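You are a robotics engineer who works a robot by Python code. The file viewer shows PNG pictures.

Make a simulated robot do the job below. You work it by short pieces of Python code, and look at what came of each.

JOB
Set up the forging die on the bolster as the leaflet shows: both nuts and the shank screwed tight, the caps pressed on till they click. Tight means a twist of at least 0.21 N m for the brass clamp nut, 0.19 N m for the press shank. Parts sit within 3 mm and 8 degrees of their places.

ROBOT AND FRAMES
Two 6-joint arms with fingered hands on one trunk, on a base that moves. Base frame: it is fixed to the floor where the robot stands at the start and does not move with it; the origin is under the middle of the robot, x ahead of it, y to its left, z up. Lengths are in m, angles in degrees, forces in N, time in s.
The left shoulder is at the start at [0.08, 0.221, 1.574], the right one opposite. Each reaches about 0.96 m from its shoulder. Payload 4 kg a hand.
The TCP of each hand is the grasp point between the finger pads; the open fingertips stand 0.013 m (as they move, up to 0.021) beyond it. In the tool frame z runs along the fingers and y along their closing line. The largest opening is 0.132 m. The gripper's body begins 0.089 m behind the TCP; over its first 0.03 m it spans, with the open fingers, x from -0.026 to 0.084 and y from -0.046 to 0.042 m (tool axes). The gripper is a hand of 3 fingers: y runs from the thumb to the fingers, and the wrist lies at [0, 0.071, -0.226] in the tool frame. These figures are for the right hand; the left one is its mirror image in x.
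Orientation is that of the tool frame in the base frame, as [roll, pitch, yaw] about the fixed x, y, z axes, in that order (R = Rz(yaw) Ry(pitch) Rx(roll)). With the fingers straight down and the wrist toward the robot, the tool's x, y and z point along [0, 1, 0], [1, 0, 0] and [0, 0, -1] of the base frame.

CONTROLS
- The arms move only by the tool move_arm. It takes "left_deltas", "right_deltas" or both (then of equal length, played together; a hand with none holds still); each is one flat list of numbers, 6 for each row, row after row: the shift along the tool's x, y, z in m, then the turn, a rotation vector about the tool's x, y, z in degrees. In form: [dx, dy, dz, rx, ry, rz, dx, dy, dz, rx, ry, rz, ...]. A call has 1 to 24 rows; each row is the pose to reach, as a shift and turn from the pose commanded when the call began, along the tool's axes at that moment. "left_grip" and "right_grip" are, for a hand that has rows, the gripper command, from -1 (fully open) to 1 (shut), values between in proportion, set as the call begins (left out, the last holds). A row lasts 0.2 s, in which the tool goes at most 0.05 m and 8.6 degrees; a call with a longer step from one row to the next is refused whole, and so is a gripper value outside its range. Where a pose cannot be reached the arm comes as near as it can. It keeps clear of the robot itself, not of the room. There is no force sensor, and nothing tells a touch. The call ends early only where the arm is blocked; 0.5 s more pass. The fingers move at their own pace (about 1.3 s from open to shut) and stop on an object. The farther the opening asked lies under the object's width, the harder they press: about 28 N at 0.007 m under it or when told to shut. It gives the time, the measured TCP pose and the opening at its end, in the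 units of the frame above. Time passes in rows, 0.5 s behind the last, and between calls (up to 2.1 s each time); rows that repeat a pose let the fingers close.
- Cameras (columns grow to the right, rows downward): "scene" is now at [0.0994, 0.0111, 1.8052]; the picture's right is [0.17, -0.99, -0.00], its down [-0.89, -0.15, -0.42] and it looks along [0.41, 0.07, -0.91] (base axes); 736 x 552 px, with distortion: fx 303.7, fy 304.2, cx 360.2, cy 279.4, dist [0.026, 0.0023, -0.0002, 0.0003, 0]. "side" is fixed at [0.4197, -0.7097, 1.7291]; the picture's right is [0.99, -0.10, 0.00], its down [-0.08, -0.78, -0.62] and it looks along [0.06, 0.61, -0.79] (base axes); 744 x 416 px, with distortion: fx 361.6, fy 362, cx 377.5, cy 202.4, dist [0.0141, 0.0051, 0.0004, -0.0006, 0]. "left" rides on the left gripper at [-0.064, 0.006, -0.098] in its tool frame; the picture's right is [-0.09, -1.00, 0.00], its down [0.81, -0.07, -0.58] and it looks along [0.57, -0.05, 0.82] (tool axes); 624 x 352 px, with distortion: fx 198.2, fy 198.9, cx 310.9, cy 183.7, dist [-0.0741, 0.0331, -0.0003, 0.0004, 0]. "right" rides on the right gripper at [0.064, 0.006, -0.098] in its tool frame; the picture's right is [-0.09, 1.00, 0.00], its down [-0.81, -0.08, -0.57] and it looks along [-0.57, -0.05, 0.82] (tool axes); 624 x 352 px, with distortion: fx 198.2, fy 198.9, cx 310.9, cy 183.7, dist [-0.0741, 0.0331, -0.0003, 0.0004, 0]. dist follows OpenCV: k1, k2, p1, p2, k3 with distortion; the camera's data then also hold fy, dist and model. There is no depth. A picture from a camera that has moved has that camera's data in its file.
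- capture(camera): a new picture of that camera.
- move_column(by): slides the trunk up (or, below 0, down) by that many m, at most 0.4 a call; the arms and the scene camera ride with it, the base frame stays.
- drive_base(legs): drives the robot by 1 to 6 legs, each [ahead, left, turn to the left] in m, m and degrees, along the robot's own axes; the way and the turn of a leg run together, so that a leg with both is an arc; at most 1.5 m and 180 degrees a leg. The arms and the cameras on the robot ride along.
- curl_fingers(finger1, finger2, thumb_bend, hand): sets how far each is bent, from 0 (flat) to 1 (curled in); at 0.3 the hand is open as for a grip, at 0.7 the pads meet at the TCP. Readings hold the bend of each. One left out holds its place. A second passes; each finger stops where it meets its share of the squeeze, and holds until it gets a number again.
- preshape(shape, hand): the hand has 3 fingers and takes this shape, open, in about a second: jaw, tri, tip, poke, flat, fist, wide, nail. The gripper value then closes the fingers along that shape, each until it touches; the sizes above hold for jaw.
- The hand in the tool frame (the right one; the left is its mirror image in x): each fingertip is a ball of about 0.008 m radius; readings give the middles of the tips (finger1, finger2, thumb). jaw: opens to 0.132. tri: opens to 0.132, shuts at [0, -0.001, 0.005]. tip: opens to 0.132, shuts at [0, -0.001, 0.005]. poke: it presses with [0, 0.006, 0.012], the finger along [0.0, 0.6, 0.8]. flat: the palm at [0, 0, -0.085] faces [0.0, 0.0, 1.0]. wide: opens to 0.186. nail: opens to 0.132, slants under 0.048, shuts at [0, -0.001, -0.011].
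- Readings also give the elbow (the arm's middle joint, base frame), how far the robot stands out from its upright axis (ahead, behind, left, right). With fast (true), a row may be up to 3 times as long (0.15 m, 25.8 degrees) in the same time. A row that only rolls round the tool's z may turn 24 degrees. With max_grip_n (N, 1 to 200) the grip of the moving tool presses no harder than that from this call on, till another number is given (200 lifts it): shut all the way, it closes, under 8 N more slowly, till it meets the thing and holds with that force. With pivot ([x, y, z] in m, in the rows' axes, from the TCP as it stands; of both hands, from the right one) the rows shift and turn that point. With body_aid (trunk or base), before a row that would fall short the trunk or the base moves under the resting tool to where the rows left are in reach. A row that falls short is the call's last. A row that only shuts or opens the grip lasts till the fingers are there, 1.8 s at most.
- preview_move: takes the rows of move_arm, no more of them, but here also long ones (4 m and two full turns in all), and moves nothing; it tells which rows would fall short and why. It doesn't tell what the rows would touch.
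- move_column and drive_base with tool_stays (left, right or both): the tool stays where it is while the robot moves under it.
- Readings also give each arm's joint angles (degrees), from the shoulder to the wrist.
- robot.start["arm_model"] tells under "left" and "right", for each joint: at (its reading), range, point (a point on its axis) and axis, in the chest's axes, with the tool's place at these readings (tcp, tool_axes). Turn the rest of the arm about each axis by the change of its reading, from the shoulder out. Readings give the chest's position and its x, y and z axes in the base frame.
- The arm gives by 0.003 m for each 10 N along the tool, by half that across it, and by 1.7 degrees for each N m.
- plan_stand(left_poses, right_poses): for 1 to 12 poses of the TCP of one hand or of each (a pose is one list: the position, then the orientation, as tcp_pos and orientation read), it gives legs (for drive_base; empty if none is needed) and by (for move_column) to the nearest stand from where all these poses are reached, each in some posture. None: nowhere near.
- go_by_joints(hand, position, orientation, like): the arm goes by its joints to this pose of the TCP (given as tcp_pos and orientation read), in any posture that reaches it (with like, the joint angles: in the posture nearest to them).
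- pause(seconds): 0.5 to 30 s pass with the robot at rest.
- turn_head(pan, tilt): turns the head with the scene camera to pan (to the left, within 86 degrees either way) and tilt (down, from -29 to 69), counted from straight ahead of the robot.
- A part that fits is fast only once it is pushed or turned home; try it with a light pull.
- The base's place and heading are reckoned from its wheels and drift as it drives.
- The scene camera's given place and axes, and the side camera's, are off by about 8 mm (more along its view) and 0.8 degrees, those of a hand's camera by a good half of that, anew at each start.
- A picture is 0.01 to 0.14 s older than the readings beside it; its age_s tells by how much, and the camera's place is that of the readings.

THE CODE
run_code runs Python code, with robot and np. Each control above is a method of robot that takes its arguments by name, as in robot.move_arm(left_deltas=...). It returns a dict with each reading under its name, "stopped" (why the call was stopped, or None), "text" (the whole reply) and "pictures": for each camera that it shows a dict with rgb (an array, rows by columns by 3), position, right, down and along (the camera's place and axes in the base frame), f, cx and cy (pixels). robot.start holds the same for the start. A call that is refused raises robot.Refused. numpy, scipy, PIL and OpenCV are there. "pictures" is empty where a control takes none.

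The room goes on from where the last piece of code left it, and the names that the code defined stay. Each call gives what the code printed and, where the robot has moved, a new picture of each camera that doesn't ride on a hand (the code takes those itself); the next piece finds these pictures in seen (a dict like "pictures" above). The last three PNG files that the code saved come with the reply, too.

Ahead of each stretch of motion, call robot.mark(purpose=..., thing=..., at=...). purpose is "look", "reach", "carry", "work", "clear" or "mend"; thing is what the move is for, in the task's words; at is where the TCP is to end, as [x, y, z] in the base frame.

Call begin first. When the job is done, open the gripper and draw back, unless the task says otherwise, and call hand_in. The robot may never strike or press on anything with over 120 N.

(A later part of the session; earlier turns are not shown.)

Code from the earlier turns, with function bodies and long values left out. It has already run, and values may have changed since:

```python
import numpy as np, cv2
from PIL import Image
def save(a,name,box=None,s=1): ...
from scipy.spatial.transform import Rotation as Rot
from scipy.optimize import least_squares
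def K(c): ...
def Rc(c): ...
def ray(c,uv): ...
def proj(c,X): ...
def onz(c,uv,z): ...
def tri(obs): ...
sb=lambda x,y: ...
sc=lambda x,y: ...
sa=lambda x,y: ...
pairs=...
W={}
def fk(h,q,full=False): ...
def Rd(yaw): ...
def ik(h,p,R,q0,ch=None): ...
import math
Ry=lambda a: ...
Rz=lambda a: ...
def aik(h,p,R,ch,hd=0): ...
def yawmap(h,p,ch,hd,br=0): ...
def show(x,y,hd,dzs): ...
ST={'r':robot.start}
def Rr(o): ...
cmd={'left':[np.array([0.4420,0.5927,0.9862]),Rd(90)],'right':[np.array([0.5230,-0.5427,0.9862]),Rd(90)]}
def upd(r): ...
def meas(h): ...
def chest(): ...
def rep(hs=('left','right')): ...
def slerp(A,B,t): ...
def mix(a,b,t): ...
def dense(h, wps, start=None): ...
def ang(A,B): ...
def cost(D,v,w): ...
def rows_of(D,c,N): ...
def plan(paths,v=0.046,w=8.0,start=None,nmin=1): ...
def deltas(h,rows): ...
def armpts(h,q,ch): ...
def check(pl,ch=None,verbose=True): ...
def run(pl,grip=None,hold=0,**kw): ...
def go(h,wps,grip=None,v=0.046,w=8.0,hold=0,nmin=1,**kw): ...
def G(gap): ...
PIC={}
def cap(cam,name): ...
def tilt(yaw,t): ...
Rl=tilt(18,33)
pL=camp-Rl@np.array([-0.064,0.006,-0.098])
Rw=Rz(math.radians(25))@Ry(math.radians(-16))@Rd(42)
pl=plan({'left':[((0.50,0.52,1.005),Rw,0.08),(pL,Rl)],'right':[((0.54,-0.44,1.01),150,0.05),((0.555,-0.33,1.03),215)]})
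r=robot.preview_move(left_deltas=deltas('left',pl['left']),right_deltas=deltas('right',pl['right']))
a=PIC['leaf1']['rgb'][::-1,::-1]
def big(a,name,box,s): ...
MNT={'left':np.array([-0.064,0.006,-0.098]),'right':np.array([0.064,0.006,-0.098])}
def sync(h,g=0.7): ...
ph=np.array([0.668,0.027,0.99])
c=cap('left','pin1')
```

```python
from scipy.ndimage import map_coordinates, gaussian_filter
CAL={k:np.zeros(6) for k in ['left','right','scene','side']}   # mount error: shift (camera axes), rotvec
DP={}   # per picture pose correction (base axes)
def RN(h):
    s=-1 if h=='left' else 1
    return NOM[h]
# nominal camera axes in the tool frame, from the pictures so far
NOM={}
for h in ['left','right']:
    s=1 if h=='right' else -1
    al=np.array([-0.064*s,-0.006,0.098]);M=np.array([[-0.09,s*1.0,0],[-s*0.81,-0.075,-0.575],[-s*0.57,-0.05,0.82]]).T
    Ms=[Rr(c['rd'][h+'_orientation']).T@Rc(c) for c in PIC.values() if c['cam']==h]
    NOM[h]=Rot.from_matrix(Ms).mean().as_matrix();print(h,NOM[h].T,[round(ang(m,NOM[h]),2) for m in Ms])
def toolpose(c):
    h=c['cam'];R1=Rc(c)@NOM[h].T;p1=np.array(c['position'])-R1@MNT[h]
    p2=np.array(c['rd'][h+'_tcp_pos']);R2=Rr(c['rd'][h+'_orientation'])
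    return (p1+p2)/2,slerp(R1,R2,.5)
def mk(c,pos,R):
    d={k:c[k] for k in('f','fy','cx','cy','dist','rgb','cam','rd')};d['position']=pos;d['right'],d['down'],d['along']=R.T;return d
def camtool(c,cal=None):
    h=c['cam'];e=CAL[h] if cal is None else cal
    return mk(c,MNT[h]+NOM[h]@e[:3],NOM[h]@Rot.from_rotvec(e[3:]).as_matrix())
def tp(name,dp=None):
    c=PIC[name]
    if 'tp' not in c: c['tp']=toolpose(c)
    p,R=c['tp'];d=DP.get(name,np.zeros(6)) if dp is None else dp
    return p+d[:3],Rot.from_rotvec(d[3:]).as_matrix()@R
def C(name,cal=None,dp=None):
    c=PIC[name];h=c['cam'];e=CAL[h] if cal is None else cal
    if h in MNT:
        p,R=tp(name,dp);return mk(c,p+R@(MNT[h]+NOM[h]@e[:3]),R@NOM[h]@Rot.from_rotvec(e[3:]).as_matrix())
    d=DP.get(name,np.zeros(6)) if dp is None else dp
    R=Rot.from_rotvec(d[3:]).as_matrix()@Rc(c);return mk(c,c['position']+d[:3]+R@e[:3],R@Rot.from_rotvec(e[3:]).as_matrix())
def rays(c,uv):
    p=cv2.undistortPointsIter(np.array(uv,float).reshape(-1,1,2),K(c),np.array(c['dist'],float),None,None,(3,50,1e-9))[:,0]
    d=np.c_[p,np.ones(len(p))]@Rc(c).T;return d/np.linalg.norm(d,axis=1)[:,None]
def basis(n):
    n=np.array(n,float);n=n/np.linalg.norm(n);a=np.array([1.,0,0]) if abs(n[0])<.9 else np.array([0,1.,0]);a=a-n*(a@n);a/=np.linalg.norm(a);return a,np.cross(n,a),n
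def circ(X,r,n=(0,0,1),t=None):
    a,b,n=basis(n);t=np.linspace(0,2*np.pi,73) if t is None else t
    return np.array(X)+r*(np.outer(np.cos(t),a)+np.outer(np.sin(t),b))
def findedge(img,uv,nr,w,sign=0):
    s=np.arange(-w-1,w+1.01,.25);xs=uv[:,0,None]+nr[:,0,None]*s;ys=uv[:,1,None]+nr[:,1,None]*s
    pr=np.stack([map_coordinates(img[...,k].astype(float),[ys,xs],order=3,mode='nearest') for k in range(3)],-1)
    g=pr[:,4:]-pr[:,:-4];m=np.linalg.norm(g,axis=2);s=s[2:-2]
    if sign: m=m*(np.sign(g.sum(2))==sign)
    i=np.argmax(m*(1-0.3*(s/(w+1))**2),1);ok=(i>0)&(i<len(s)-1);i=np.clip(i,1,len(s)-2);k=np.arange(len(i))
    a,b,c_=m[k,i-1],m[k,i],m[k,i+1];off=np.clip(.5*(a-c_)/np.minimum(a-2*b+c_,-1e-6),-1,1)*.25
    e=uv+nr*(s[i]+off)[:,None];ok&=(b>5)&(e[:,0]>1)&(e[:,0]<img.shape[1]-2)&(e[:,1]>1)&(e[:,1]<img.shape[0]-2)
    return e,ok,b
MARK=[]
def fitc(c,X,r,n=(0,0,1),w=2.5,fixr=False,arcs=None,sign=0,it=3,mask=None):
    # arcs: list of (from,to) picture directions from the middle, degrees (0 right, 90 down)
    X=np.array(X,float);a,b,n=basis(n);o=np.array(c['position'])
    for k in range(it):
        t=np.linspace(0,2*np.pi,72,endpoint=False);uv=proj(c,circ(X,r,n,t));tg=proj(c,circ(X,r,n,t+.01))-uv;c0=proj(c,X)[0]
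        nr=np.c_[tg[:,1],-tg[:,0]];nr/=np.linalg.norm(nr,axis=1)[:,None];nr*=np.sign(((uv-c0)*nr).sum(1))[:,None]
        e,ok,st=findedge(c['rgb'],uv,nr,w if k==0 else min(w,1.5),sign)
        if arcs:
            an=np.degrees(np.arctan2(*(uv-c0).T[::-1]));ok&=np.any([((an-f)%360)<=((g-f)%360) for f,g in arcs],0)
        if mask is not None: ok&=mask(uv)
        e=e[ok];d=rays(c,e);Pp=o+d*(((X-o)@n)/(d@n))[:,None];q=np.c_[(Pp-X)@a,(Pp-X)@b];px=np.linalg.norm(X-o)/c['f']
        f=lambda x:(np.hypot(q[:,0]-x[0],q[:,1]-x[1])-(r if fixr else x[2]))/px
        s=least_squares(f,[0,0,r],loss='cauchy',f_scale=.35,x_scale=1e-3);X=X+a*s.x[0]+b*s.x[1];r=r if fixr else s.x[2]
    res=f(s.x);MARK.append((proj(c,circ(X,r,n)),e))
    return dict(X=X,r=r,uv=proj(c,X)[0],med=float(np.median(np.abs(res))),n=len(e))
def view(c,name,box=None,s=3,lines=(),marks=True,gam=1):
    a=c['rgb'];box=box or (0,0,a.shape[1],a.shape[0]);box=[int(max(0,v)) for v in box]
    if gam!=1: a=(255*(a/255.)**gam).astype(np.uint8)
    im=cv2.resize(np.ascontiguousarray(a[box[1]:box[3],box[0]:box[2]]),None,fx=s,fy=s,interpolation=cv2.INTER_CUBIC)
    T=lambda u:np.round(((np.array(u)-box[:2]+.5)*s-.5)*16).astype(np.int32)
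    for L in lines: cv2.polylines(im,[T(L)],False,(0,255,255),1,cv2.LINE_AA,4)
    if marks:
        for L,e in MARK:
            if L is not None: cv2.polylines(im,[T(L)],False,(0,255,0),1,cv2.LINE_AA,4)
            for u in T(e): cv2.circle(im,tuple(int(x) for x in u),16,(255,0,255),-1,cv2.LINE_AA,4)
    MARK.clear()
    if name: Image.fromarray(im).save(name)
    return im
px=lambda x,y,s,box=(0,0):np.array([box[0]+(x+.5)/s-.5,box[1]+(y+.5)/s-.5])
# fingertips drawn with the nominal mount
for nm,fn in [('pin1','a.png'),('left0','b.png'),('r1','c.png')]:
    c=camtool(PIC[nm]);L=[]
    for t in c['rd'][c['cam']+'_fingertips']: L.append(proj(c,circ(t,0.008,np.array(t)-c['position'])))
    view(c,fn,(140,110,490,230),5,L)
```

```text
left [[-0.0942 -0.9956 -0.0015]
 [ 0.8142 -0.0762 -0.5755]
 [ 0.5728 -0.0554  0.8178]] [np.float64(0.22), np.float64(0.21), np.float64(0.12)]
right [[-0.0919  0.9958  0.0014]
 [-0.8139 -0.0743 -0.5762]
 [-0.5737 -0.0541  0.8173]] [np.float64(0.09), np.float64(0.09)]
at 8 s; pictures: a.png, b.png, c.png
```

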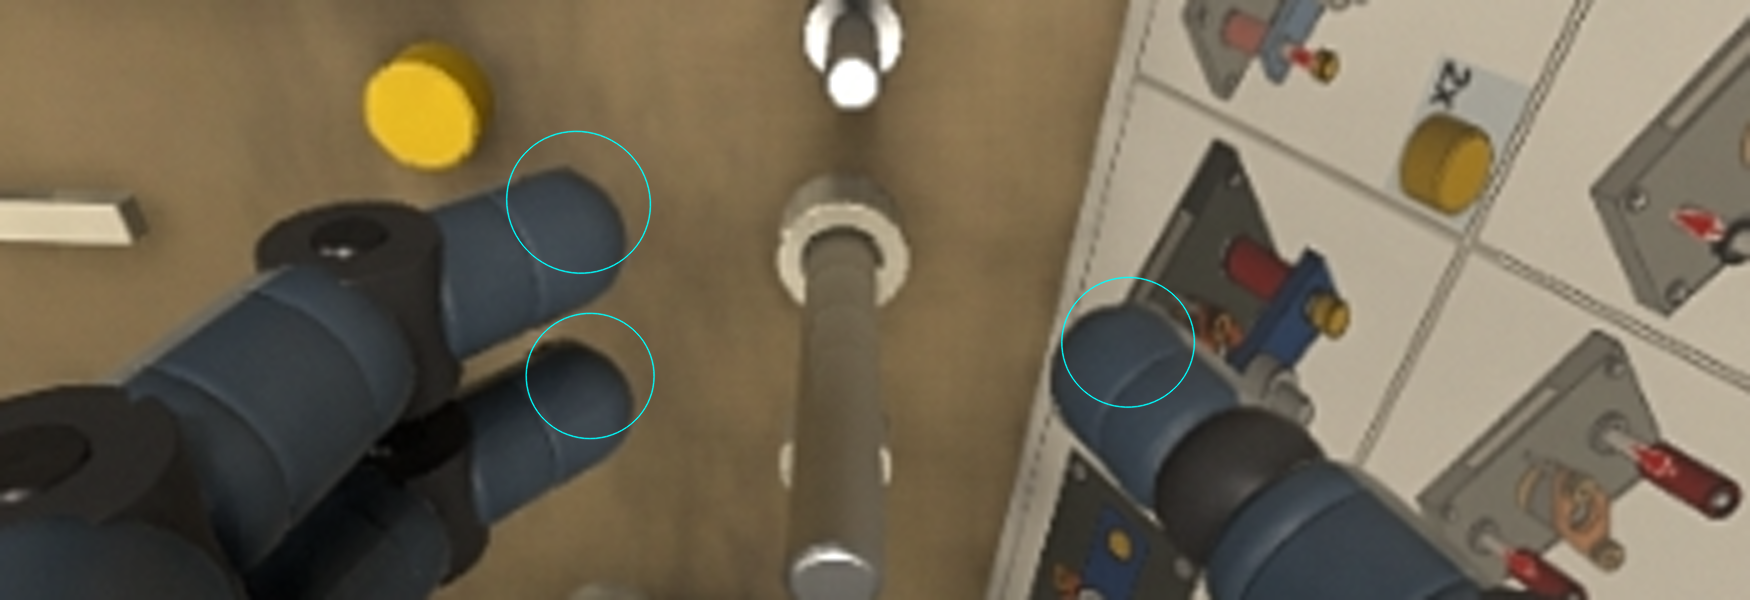

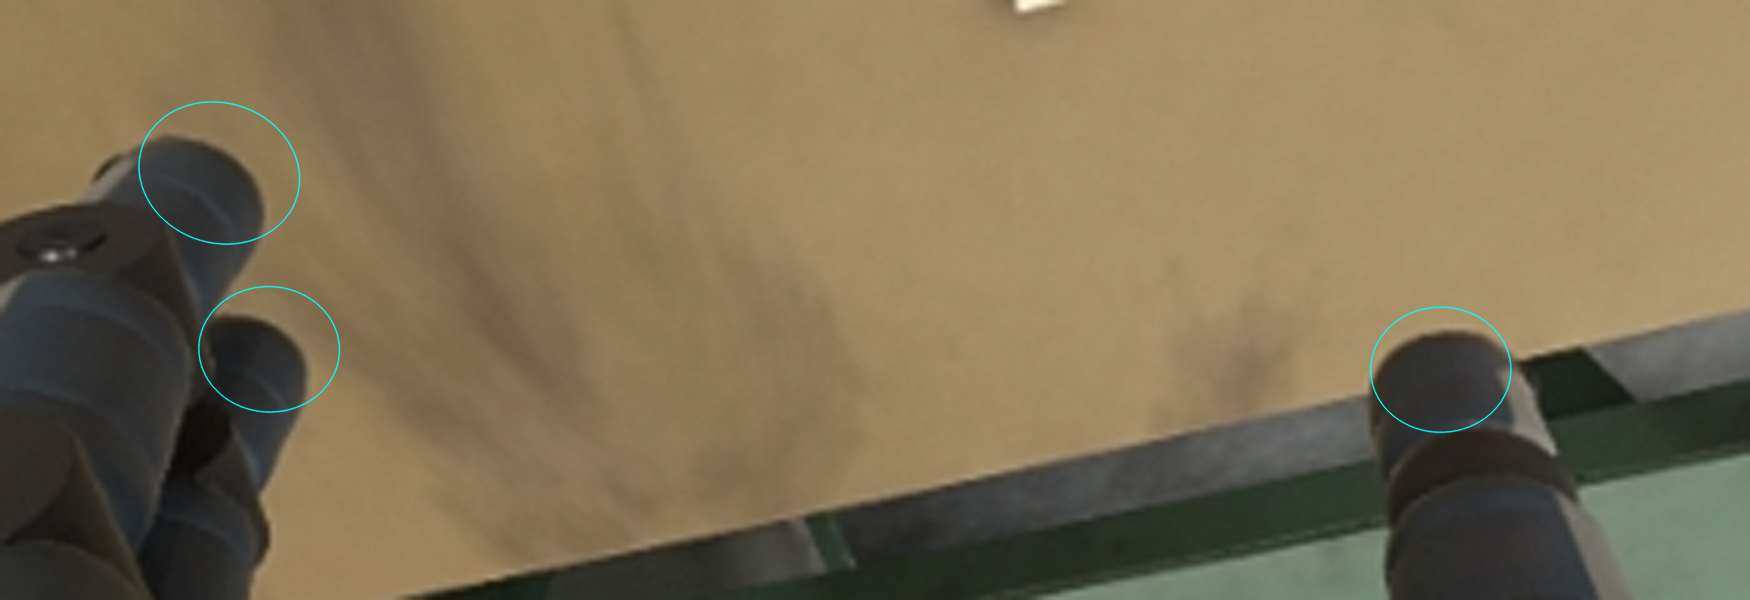

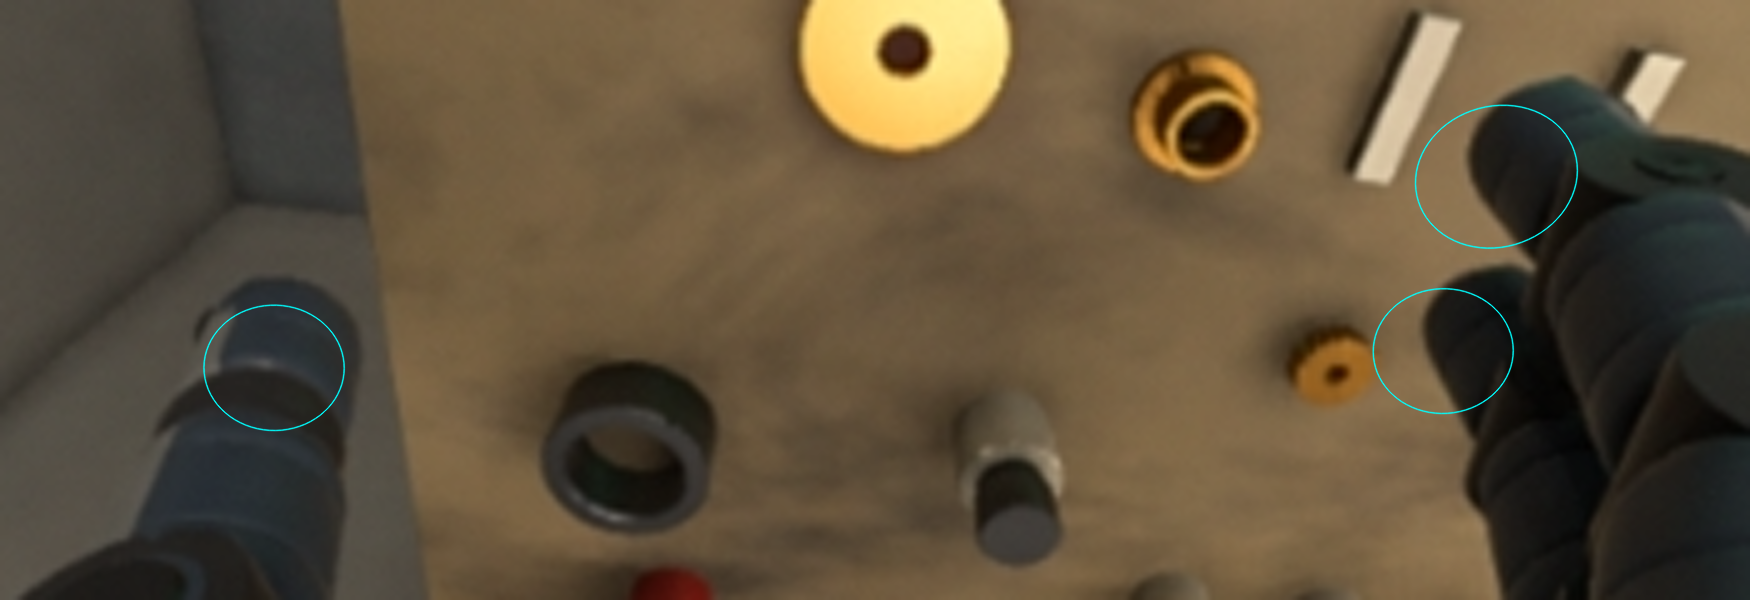

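```python
for h,s in(('right',1),('left',-1)):
    e=np.array([0.064*s,0.006,0]);e/=np.linalg.norm(e);al=-e*math.sin(math.radians(35))+np.array([0,0,math.cos(math.radians(35))]);rt=np.array([-e[1],e[0],0]);NOM[h]=np.array([rt,np.cross(al,rt),al]).T
for c in PIC.values(): c.pop('tp',None)
TIPS=[]
def tipedges(nm,i,uv,arc,w=3):
    c=camtool(PIC[nm]);t=np.array(c['rd'][c['cam']+'_fingertips'][i]);d=np.linalg.norm(t-c['position'])
    if uv is None: X=t
    else: X=c['position']+rays(c,[uv])[0]*d
    f=fitc(c,X,0.008,X-c['position'],w=w,fixr=True,arcs=[arc]);e=MARK[-1][1];TIPS.append((nm,t,e[::2]));return round(f['med'],2)
b=(140,110)
for nm,fn,ts in [('pin1','a.png',[(0,(553,238),(290,80)),(1,(568,402),(260,60)),(2,(1117,368),(150,300))]),
                 ('left0','b.png',[(0,(183,208),(260,30)),(1,(236,379),(260,20)),(2,(1440,394),(180,320))]),
                 ('r1','c.png',[(0,(1550,150),(150,270)),(1,(1494,328),(150,280)),(2,(288,341),(230,360))])]:
    print([tipedges(nm,i,px(*uv,5,b),arc) for i,uv,arc in ts]);view(PIC[nm],fn,(140,110,490,230),5)
print(PIC['pin1']['rd']['left_fingertips'],PIC['r1']['rd']['right_fingertips'])
```

```text
[0.07, 0.12, 0.19]
[0.04, 0.06, 0.27]
[0.07, 0.07, 0.24]
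[[-0.0122, 0.0328, 0.005], [0.0121, 0.0329, 0.005], [-0.0001, -0.0338, 0.0038]] [[0.0121, 0.074, 0.0047], [-0.0124, 0.0743, 0.0055], [0.0, -0.0748, 0.0035]]
at 8 s; pictures: a.png, b.png, c.png
```

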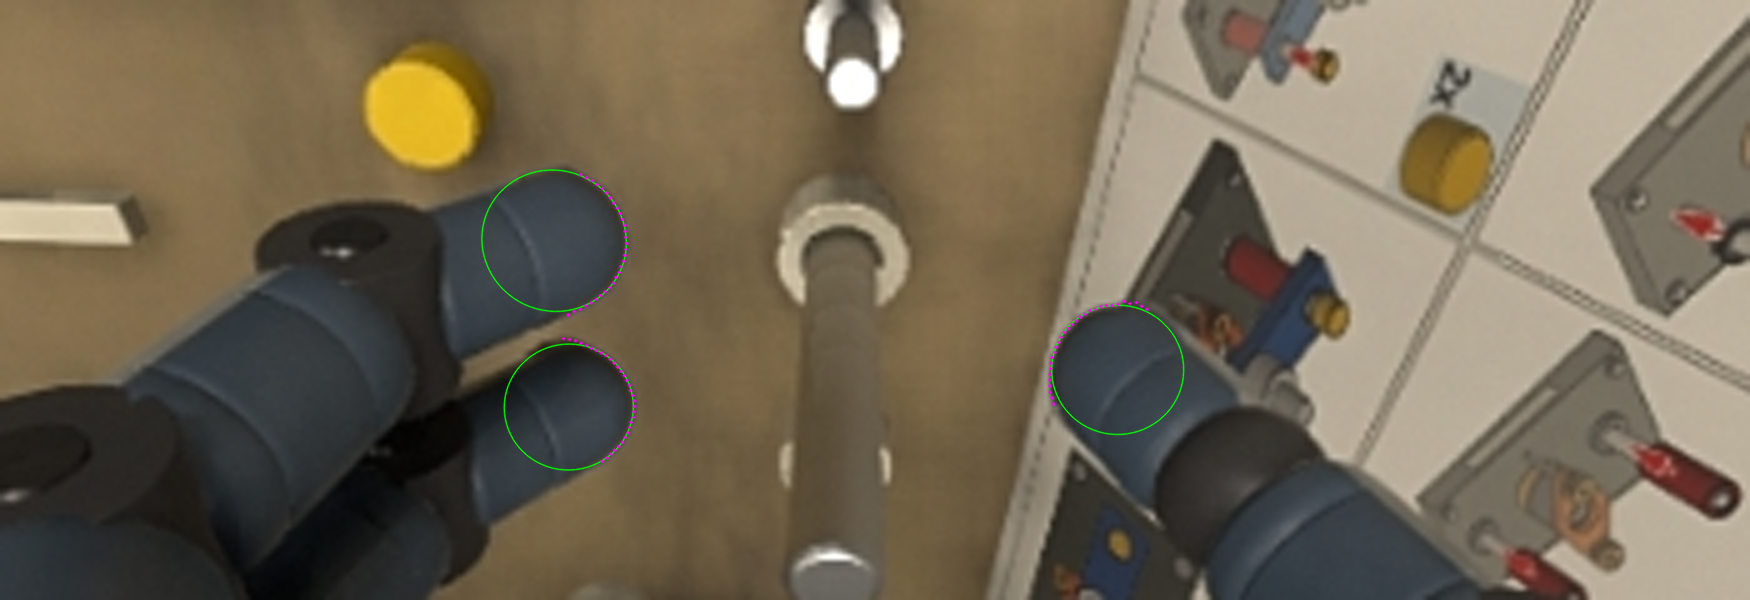

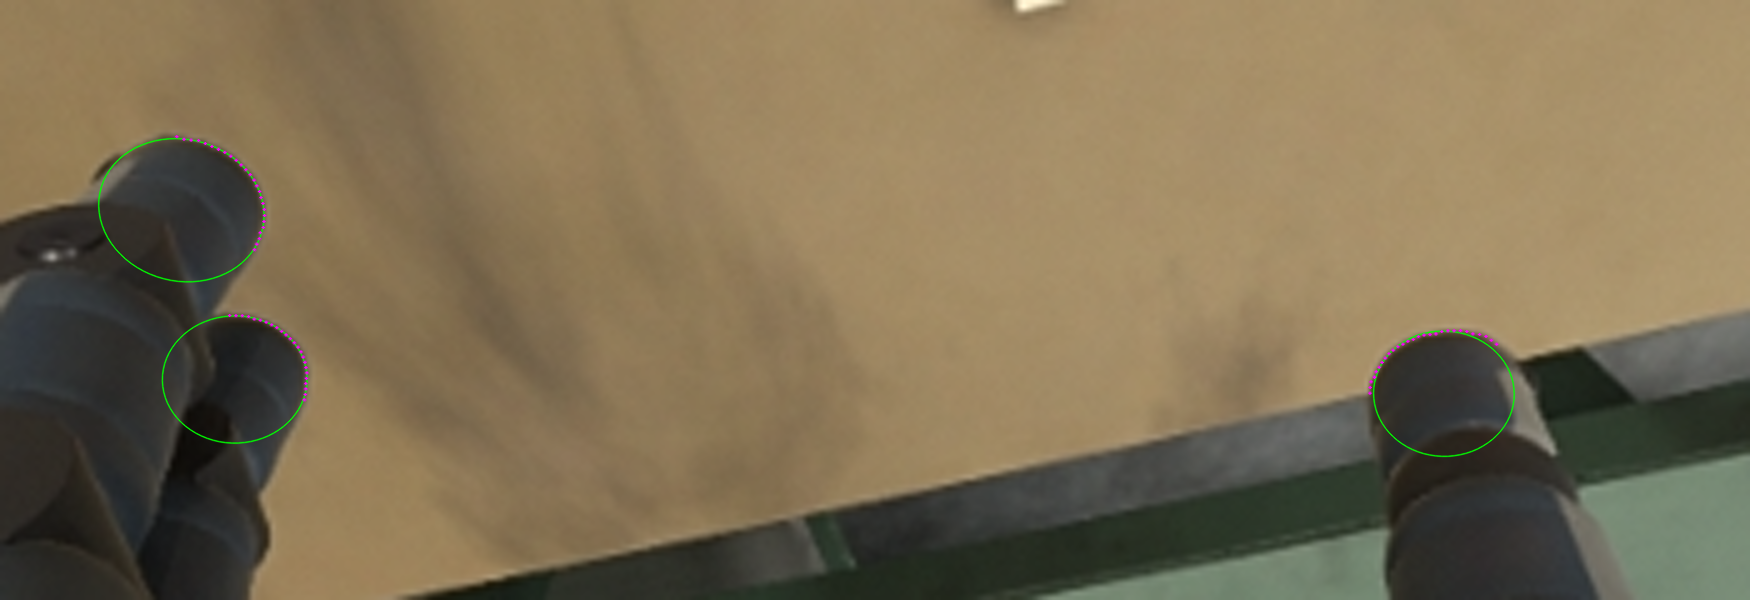

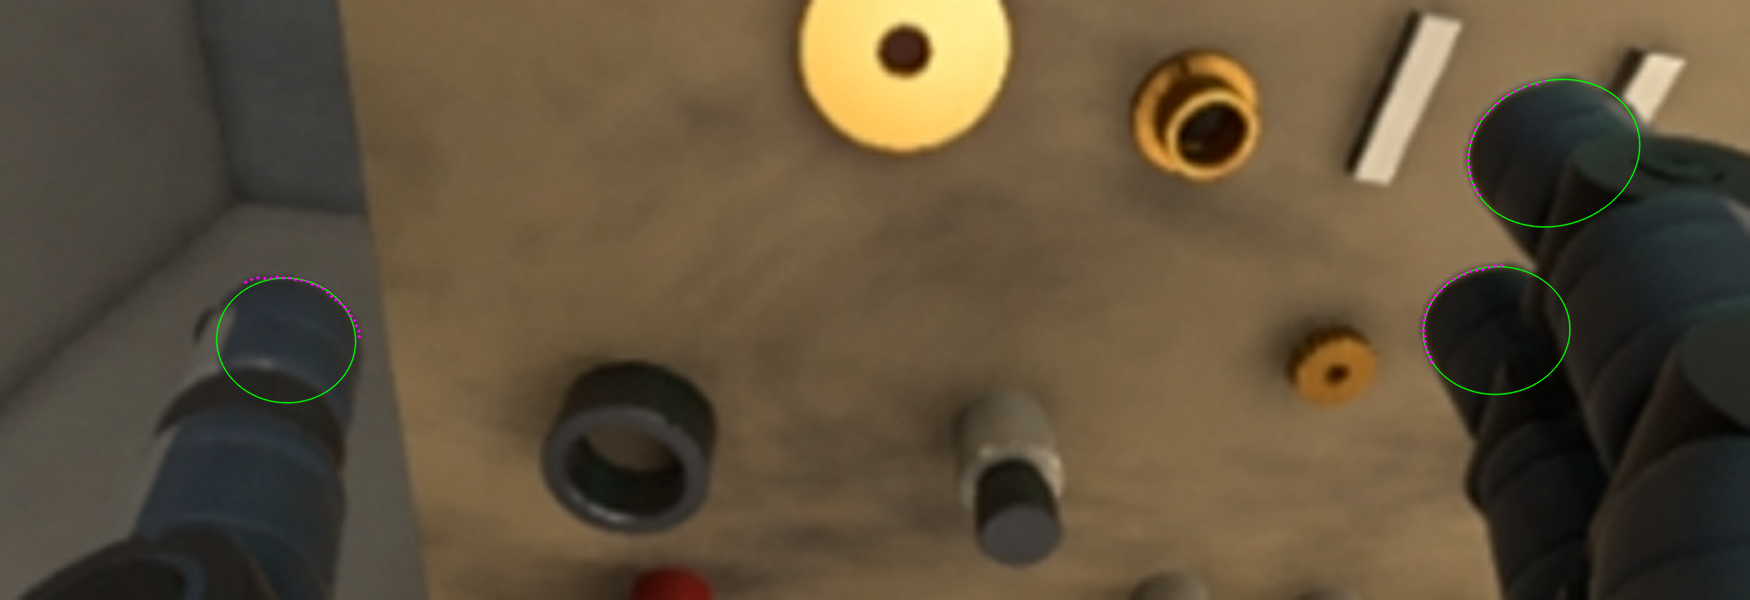

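```python
from scipy.sparse import lil_matrix
OBS=[]  # (picture, landmark, uv, sigma)
LM={}
def add(nm,k,uv,sg=0.45): 
    global OBS
    OBS=[o for o in OBS if not(o[0]==nm and o[1]==k)]+[(nm,k,np.array(uv,float),sg)]
for k,(a,b) in pairs.items():
    if k in('leafBR',): continue
    add('scene0',k,sb(*a),.35);add('side0',k,sc(*b),.35);LM[k]=W[k].copy()
add('scene0','disc',sb(1429,497),.35);add('scene0','die',sb(581,168),.4);LM['disc']=W['disc'].copy();LM['die']=W['die'].copy()
fl=lambda x,y:np.array([623,351])-px(x,y,3)
for k,uv in {'g1':(852,679),'g2':(1017,689),'g3':(1030,486),'g4':(1001,908),'g5':(839,891),'leafBL':(506,868),'pil1top':(1293,885),'pil2top':(1617,907),'blueF':(233,678)}.items(): add('leaf1',k,fl(*uv),.5)
for k,uv in {'g1':(1423,223),'g2':(1300,475),'g3':(1718,678),'g4':(1102,378),'g5':(1152,185),'pil1top':(920,678),'pil2top':(916,812),'pinTop':(931,379),'holeR':(464,83),'capR':(674,397),'punchtop':(770,775),'ringtop':(825,849),'redRtop':(950,890),'white1':(441,463)}.items(): add('pin1',k,px(*uv,3),.5)
for k,uv in {'disc':(641.5,239.5),'bushR':(764,270),'nutR':(814.5,369),'punchtop':(687,432),'ringtop':(531,408),'redRtop':(540,505),'pil2top':(785,576),'holeR':(1124,402),'holeC':(1230,414)}.items(): add('r1',k,px(*uv,2),.5)
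for k,uv in {'redLtop':(680,63),'washerF':(454,98)}.items(): add('left0',k,px(*uv,2),.5)
for k in ['g1','g2','g3','g4','g5']: LM[k]=tri([(C(o[0]),o[2]) for o in OBS if o[1]==k])[0]
RT=np.array([0.0082,0.009]);SAMEZ=[('holeL','holeC'),('holeR','holeC'),('pil1top','pil2top'),('redLtop','redRtop'),('capL','capR'),('washerN','washerF'),('blueN','blueF'),('studNtop','studFtop')]
def pj(c,X):
    Y=(np.atleast_2d(X)-c['position'])@np.array([c['right'],c['down'],c['along']]).T;x=Y[:,0]/Y[:,2];y=Y[:,1]/Y[:,2];r2=x*x+y*y;k1,k2,p1,p2,k3=c['dist'];d=1+k1*r2+k2*r2*r2
    return np.c_[c['f']*(x*d+2*p1*x*y+p2*(r2+2*x*x))+c['cx'],c['fy']*(y*d+p1*(r2+2*y*y)+2*p2*x*y)+c['cy']]
SP,SR=0.0005,0.0022
def BA(verbose=True):
    global RT
    cams=list(CAL);pics=sorted({o[0] for o in OBS});lms=sorted({o[1] for o in OBS})
    io=24;il=io+6*len(pics);it=il+3*len(lms)
    x0=np.r_[np.concatenate([CAL[k] for k in cams]),np.concatenate([DP.get(p,np.zeros(6)) for p in pics]),np.concatenate([LM[k] for k in lms]),RT]
    blocks=[]
    for j,pn in enumerate(pics):
        ob=[o for o in OBS if o[0]==pn];ci=cams.index(PIC[pn]['cam'])*6;li=np.array([il+3*lms.index(o[1]) for o in ob]);uv=np.array([o[2] for o in ob]);sg=np.array([o[3] for o in ob])[:,None]
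        I=li[:,None]+np.arange(3)
        blocks.append((lambda x,pn=pn,ci=ci,j=j,I=I,uv=uv,sg=sg:((pj(C(pn,x[ci:ci+6],x[io+6*j:io+6*j+6]),x[I])-uv)/sg).ravel(),list(range(ci,ci+6))+list(range(io+6*j,io+6*j+6))+I.ravel().tolist(),True,ob))
        s=np.array([SP]*3+[SR]*3) if PIC[pn]['cam'] in MNT else (np.full(6,1e-5) if PIC[pn]['cam']=='side' else np.array([.0007]*3+[.002]*3))
        blocks.append((lambda x,j=j,s=s:x[io+6*j:io+6*j+6]/s,list(range(io+6*j,io+6*j+6)),False,None))
    for i,k in enumerate(cams):
        s=np.array([.003,.003,.004,.006,.006,.006])*(1 if k in MNT else 2)
        blocks.append((lambda x,i=i,s=s:x[6*i:6*i+6]/s,list(range(6*i,6*i+6)),False,None))
    for nm,t,e in TIPS:
        c=PIC[nm];ci=cams.index(c['cam'])*6;th=int(abs(t[0])<.006);t=t.copy();t[0]=0 if th else np.sign(t[0])*.0121
        dc=rays(mk(c,np.zeros(3),np.eye(3)),e)
        def f(x,c=c,ci=ci,t=t,dc=dc,th=th):
            ct=camtool(c,x[ci:ci+6]);d=dc@np.array([ct['right'],ct['down'],ct['along']])
            return (np.linalg.norm(np.cross(t-ct['position'],d),axis=1)-x[it+th])/(0.0002*np.sqrt(len(dc)))
        blocks.append((f,list(range(ci,ci+6))+[it+th],False,None))
    blocks.append((lambda x:(x[it:it+2]-[.0082,.0088])/.0004,[it,it+1],False,None))
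    for a,b in SAMEZ:
        if a in lms and b in lms:
            i,j=il+3*lms.index(a)+2,il+3*lms.index(b)+2;blocks.append((lambda x,i=i,j=j:np.array([(x[i]-x[j])/.0002]),[i,j],False,None))
    blocks.append((lambda x:(x[il:it]-x0[il:it])/.05,None,False,None))
    x=x0.copy()
    for itn in range(7):
        H=np.zeros((len(x),len(x)));g=np.zeros(len(x))
        for f,ix,rob,_ in blocks:
            r=f(x)
            if ix is None: H[np.arange(il,it),np.arange(il,it)]+=400;g[il:it]+=r*20;continue
            J=np.zeros((len(r),len(ix)))
            for n_,i in enumerate(ix): x[i]+=1e-6;J[:,n_]=(f(x)-r)/1e-6;x[i]-=1e-6
            w=1/np.sqrt(1+(r/2)**2) if rob and itn>1 else np.ones(len(r))
            H[np.ix_(ix,ix)]+=J.T@(J*w[:,None]);g[ix]+=J.T@(r*w)
        x-=np.linalg.solve(H,g)
    sd=np.sqrt(np.diag(np.linalg.inv(H)))
    for i,k in enumerate(cams):
        CAL[k]=x[6*i:6*i+6].copy()
        if verbose: print(k,(CAL[k][:3]*1000).round(1),np.degrees(CAL[k][3:]).round(2),'sd',(sd[6*i:6*i+3]*1000).round(1),np.degrees(sd[6*i+3:6*i+6]).round(2))
    for j,pn in enumerate(pics): DP[pn]=x[io+6*j:io+6*j+6].copy()
    SD.clear()
    for j,k in enumerate(lms): LM[k]=x[il+3*j:il+3*j+3].copy();SD[k]=sd[il+3*j:il+3*j+3]*1000
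    RT=x[it:].copy()
    for f,ix,rob,ob in blocks:
        if rob:
            r=f(x).reshape(-1,2)
            for o,e in zip(ob,r):
                if np.linalg.norm(e)>3: print('outlier',o[0],o[1],(e*o[3]).round(1))
    if verbose: print('tips',RT)
SD={}
def lm(*ks):
    for k in ks: print(k,LM[k],SD[k].round(1))
BA();lm(*sorted(LM));print({k:np.r_[v[:3]*1000,np.degrees(v[3:])].round(2) for k,v in DP.items()})
```

```text
left [ 2.3 -5.3  4. ] [-0.59 -0.15 -0.29] sd [0.4 0.3 0.4] [0.15 0.15 0.1 ]
right [6.6 2.2 6.1] [-0.   -3.55 -0.66] sd [0.6 0.5 0.4] [0.21 0.18 0.12]
scene [ -8.    1.4 -17.2] [ 0.31  0.65 -0.2 ] sd [3.8 4.4 1.9] [0.26 0.22 0.14]
side [  5.9   0.8 -36.4] [ 0.05 -0.33  0.15] sd [3.7 3.1 2.7] [0.15 0.18 0.15]
outlier pin1 holeR [-5.3  0.2]
outlier r1 nutR [ 2.8 -0.2]
outlier r1 pil2top [1.4 4. ]
outlier r1 holeR [-20.9   0.5]
outlier r1 holeC [-1.4 -0.6]
outlier scene0 holeC [-0.7  1. ]
outlier side0 holeC [-1.9 -1.5]
outlier side0 holeR [-0.  -1.7]
outlier side0 nutR [1.4 1. ]
tips [0.0078 0.0091]
blueC [0.6152 0.4204 0.8642] [1.6 2.2 2.8]
blueF [0.6774 0.4806 0.8547] [1.2 2.  1.7]
blueN [0.5538 0.3613 0.8547] [1.3 1.6 1.7]
boltFL [0.4925 0.2525 0.8685] [1.2 1.7 2.5]
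boltFR [0.578  0.0361 0.8665] [1.2 1.4 2.3]
boltNL [0.3796 0.2079 0.8668] [1.1 1.6 2.5]
boltNR [ 0.4656 -0.0082  0.8665] [1.1 1.3 2.3]
bushF [0.6151 0.1392 0.8591] [1.3 1.5 2.4]
bushR [ 0.549  -0.2329  0.8578] [0.9 1.  2.1]
capL [0.5908 0.2677 0.8522] [1.2 1.4 1.3]
capR [ 0.5825 -0.0369  0.8522] [0.7 0.8 1.2]
die [0.733  0.3242 0.8619] [27.  12.9 40.1]
disc [ 0.5738 -0.3179  0.853 ] [1.3 0.9 3.3]
flange [0.297  0.4484 0.8495] [1.2 2.3 3.1]
g1 [0.7571 0.1204 0.926 ] [1.8 0.9 2.2]
g2 [0.7811 0.0554 0.9251] [2.  0.6 2. ]
g3 [0.8313 0.0701 0.9991] [2.8 0.6 1.3]
g4 [0.7379 0.0407 0.8516] [1.5 0.6 2.6]
g5 [0.7174 0.1049 0.8504] [1.3 0.8 2.7]
holeC [0.4725 0.1232 0.8714] [1.  1.3 1.2]
holeL [0.4458 0.2    0.8714] [1.1 1.4 1.2]
holeR [0.5109 0.0431 0.8713] [0.8 0.6 1.2]
leafBL [0.6681 0.2384 0.8466] [1.1 1.8 2.2]
nutR [ 0.5966 -0.1341  0.8464] [1.2 1.2 2. ]
pil1top [ 0.6936 -0.032   0.964 ] [0.6 0.5 0.7]
pil2top [ 0.7206 -0.1001  0.9639] [0.7 0.7 0.7]
pinTop [0.6718 0.0235 0.8866] [0.7 0.7 1.5]
punchtop [ 0.6783 -0.2152  0.8921] [0.9 0.9 1. ]
redLtop [0.4263 0.5163 0.9011] [0.7 0.7 1.1]
redRtop [ 0.8206 -0.2856  0.901 ] [1.2 1.  1.1]
ringtop [ 0.7427 -0.3316  0.8668] [1.2 1.  1.3]
shanktop [0.4251 0.3609 0.8945] [1.2 1.9 2.6]
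studFbase [0.5228 0.1396 0.864 ] [1.2 1.5 2.4]
studFtop [0.5231 0.1382 0.9288] [1.1 1.4 1.7]
studNbase [0.4352 0.1045 0.8643] [1.1 1.4 2.4]
studNtop [0.436  0.1052 0.9288] [1.1 1.4 1.7]
washerF [0.5291 0.5365 0.847 ] [1.  0.8 1.7]
washerN [0.3165 0.2592 0.847 ] [1.1 1.4 1.7]
white1 [ 0.4851 -0.115   0.8462] [0.9 0.9 1.2]
{'leaf1': array([-0.3 , -1.35, -0.1 , -0.15,  0.04, -0.15]), 'left0': array([-0.55,  0.29, -0.04,  0.02,  0.07, -0.06]), 'pin1': array([ 0.9 , -0.06,  0.96, -0.14,  0.01,  0.3 ]), 'r1': array([-0.04,  1.18, -1.03, -0.4 , -0.18, -0.22]), 'scene0': array([-0.09,  0.1 ,  0.11, -0.02, -0.01, -0.  ]), 'side0': array([ 0., -0.,  0.,  0.,  0.,  0.])}
at 8 s; pictures: none, as the robot has not moved
```

```python
def over(nm,fn,ks=None,s=3,box=None,c=None,P_=None):
    c=c or C(nm);im=view(c,None,box,s);b=box[:2] if box else (0,0);P_=P_ or LM
    for k in ks or P_:
        if (P_[k]-c['position'])@c['along']<0.03: continue
        u=(pj(c,P_[k])[0]-b+.5)*s-.5
        if np.abs(u).max()>4000: continue
        cv2.drawMarker(im,(int(round(u[0])),int(round(u[1]))),(0,255,0),cv2.MARKER_CROSS,10);cv2.putText(im,k,(int(u[0])+5,int(u[1])-5),0,.45,(0,255,255))
    Image.fromarray(im).save(fn)
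over('r1','a.png',c=PIC['r1'],P_=W);over('pin1','b.png',c=PIC['pin1'],P_=W);over('r1','c.png')
```

```text
at 8 s; pictures: a.png, b.png, c.png
```

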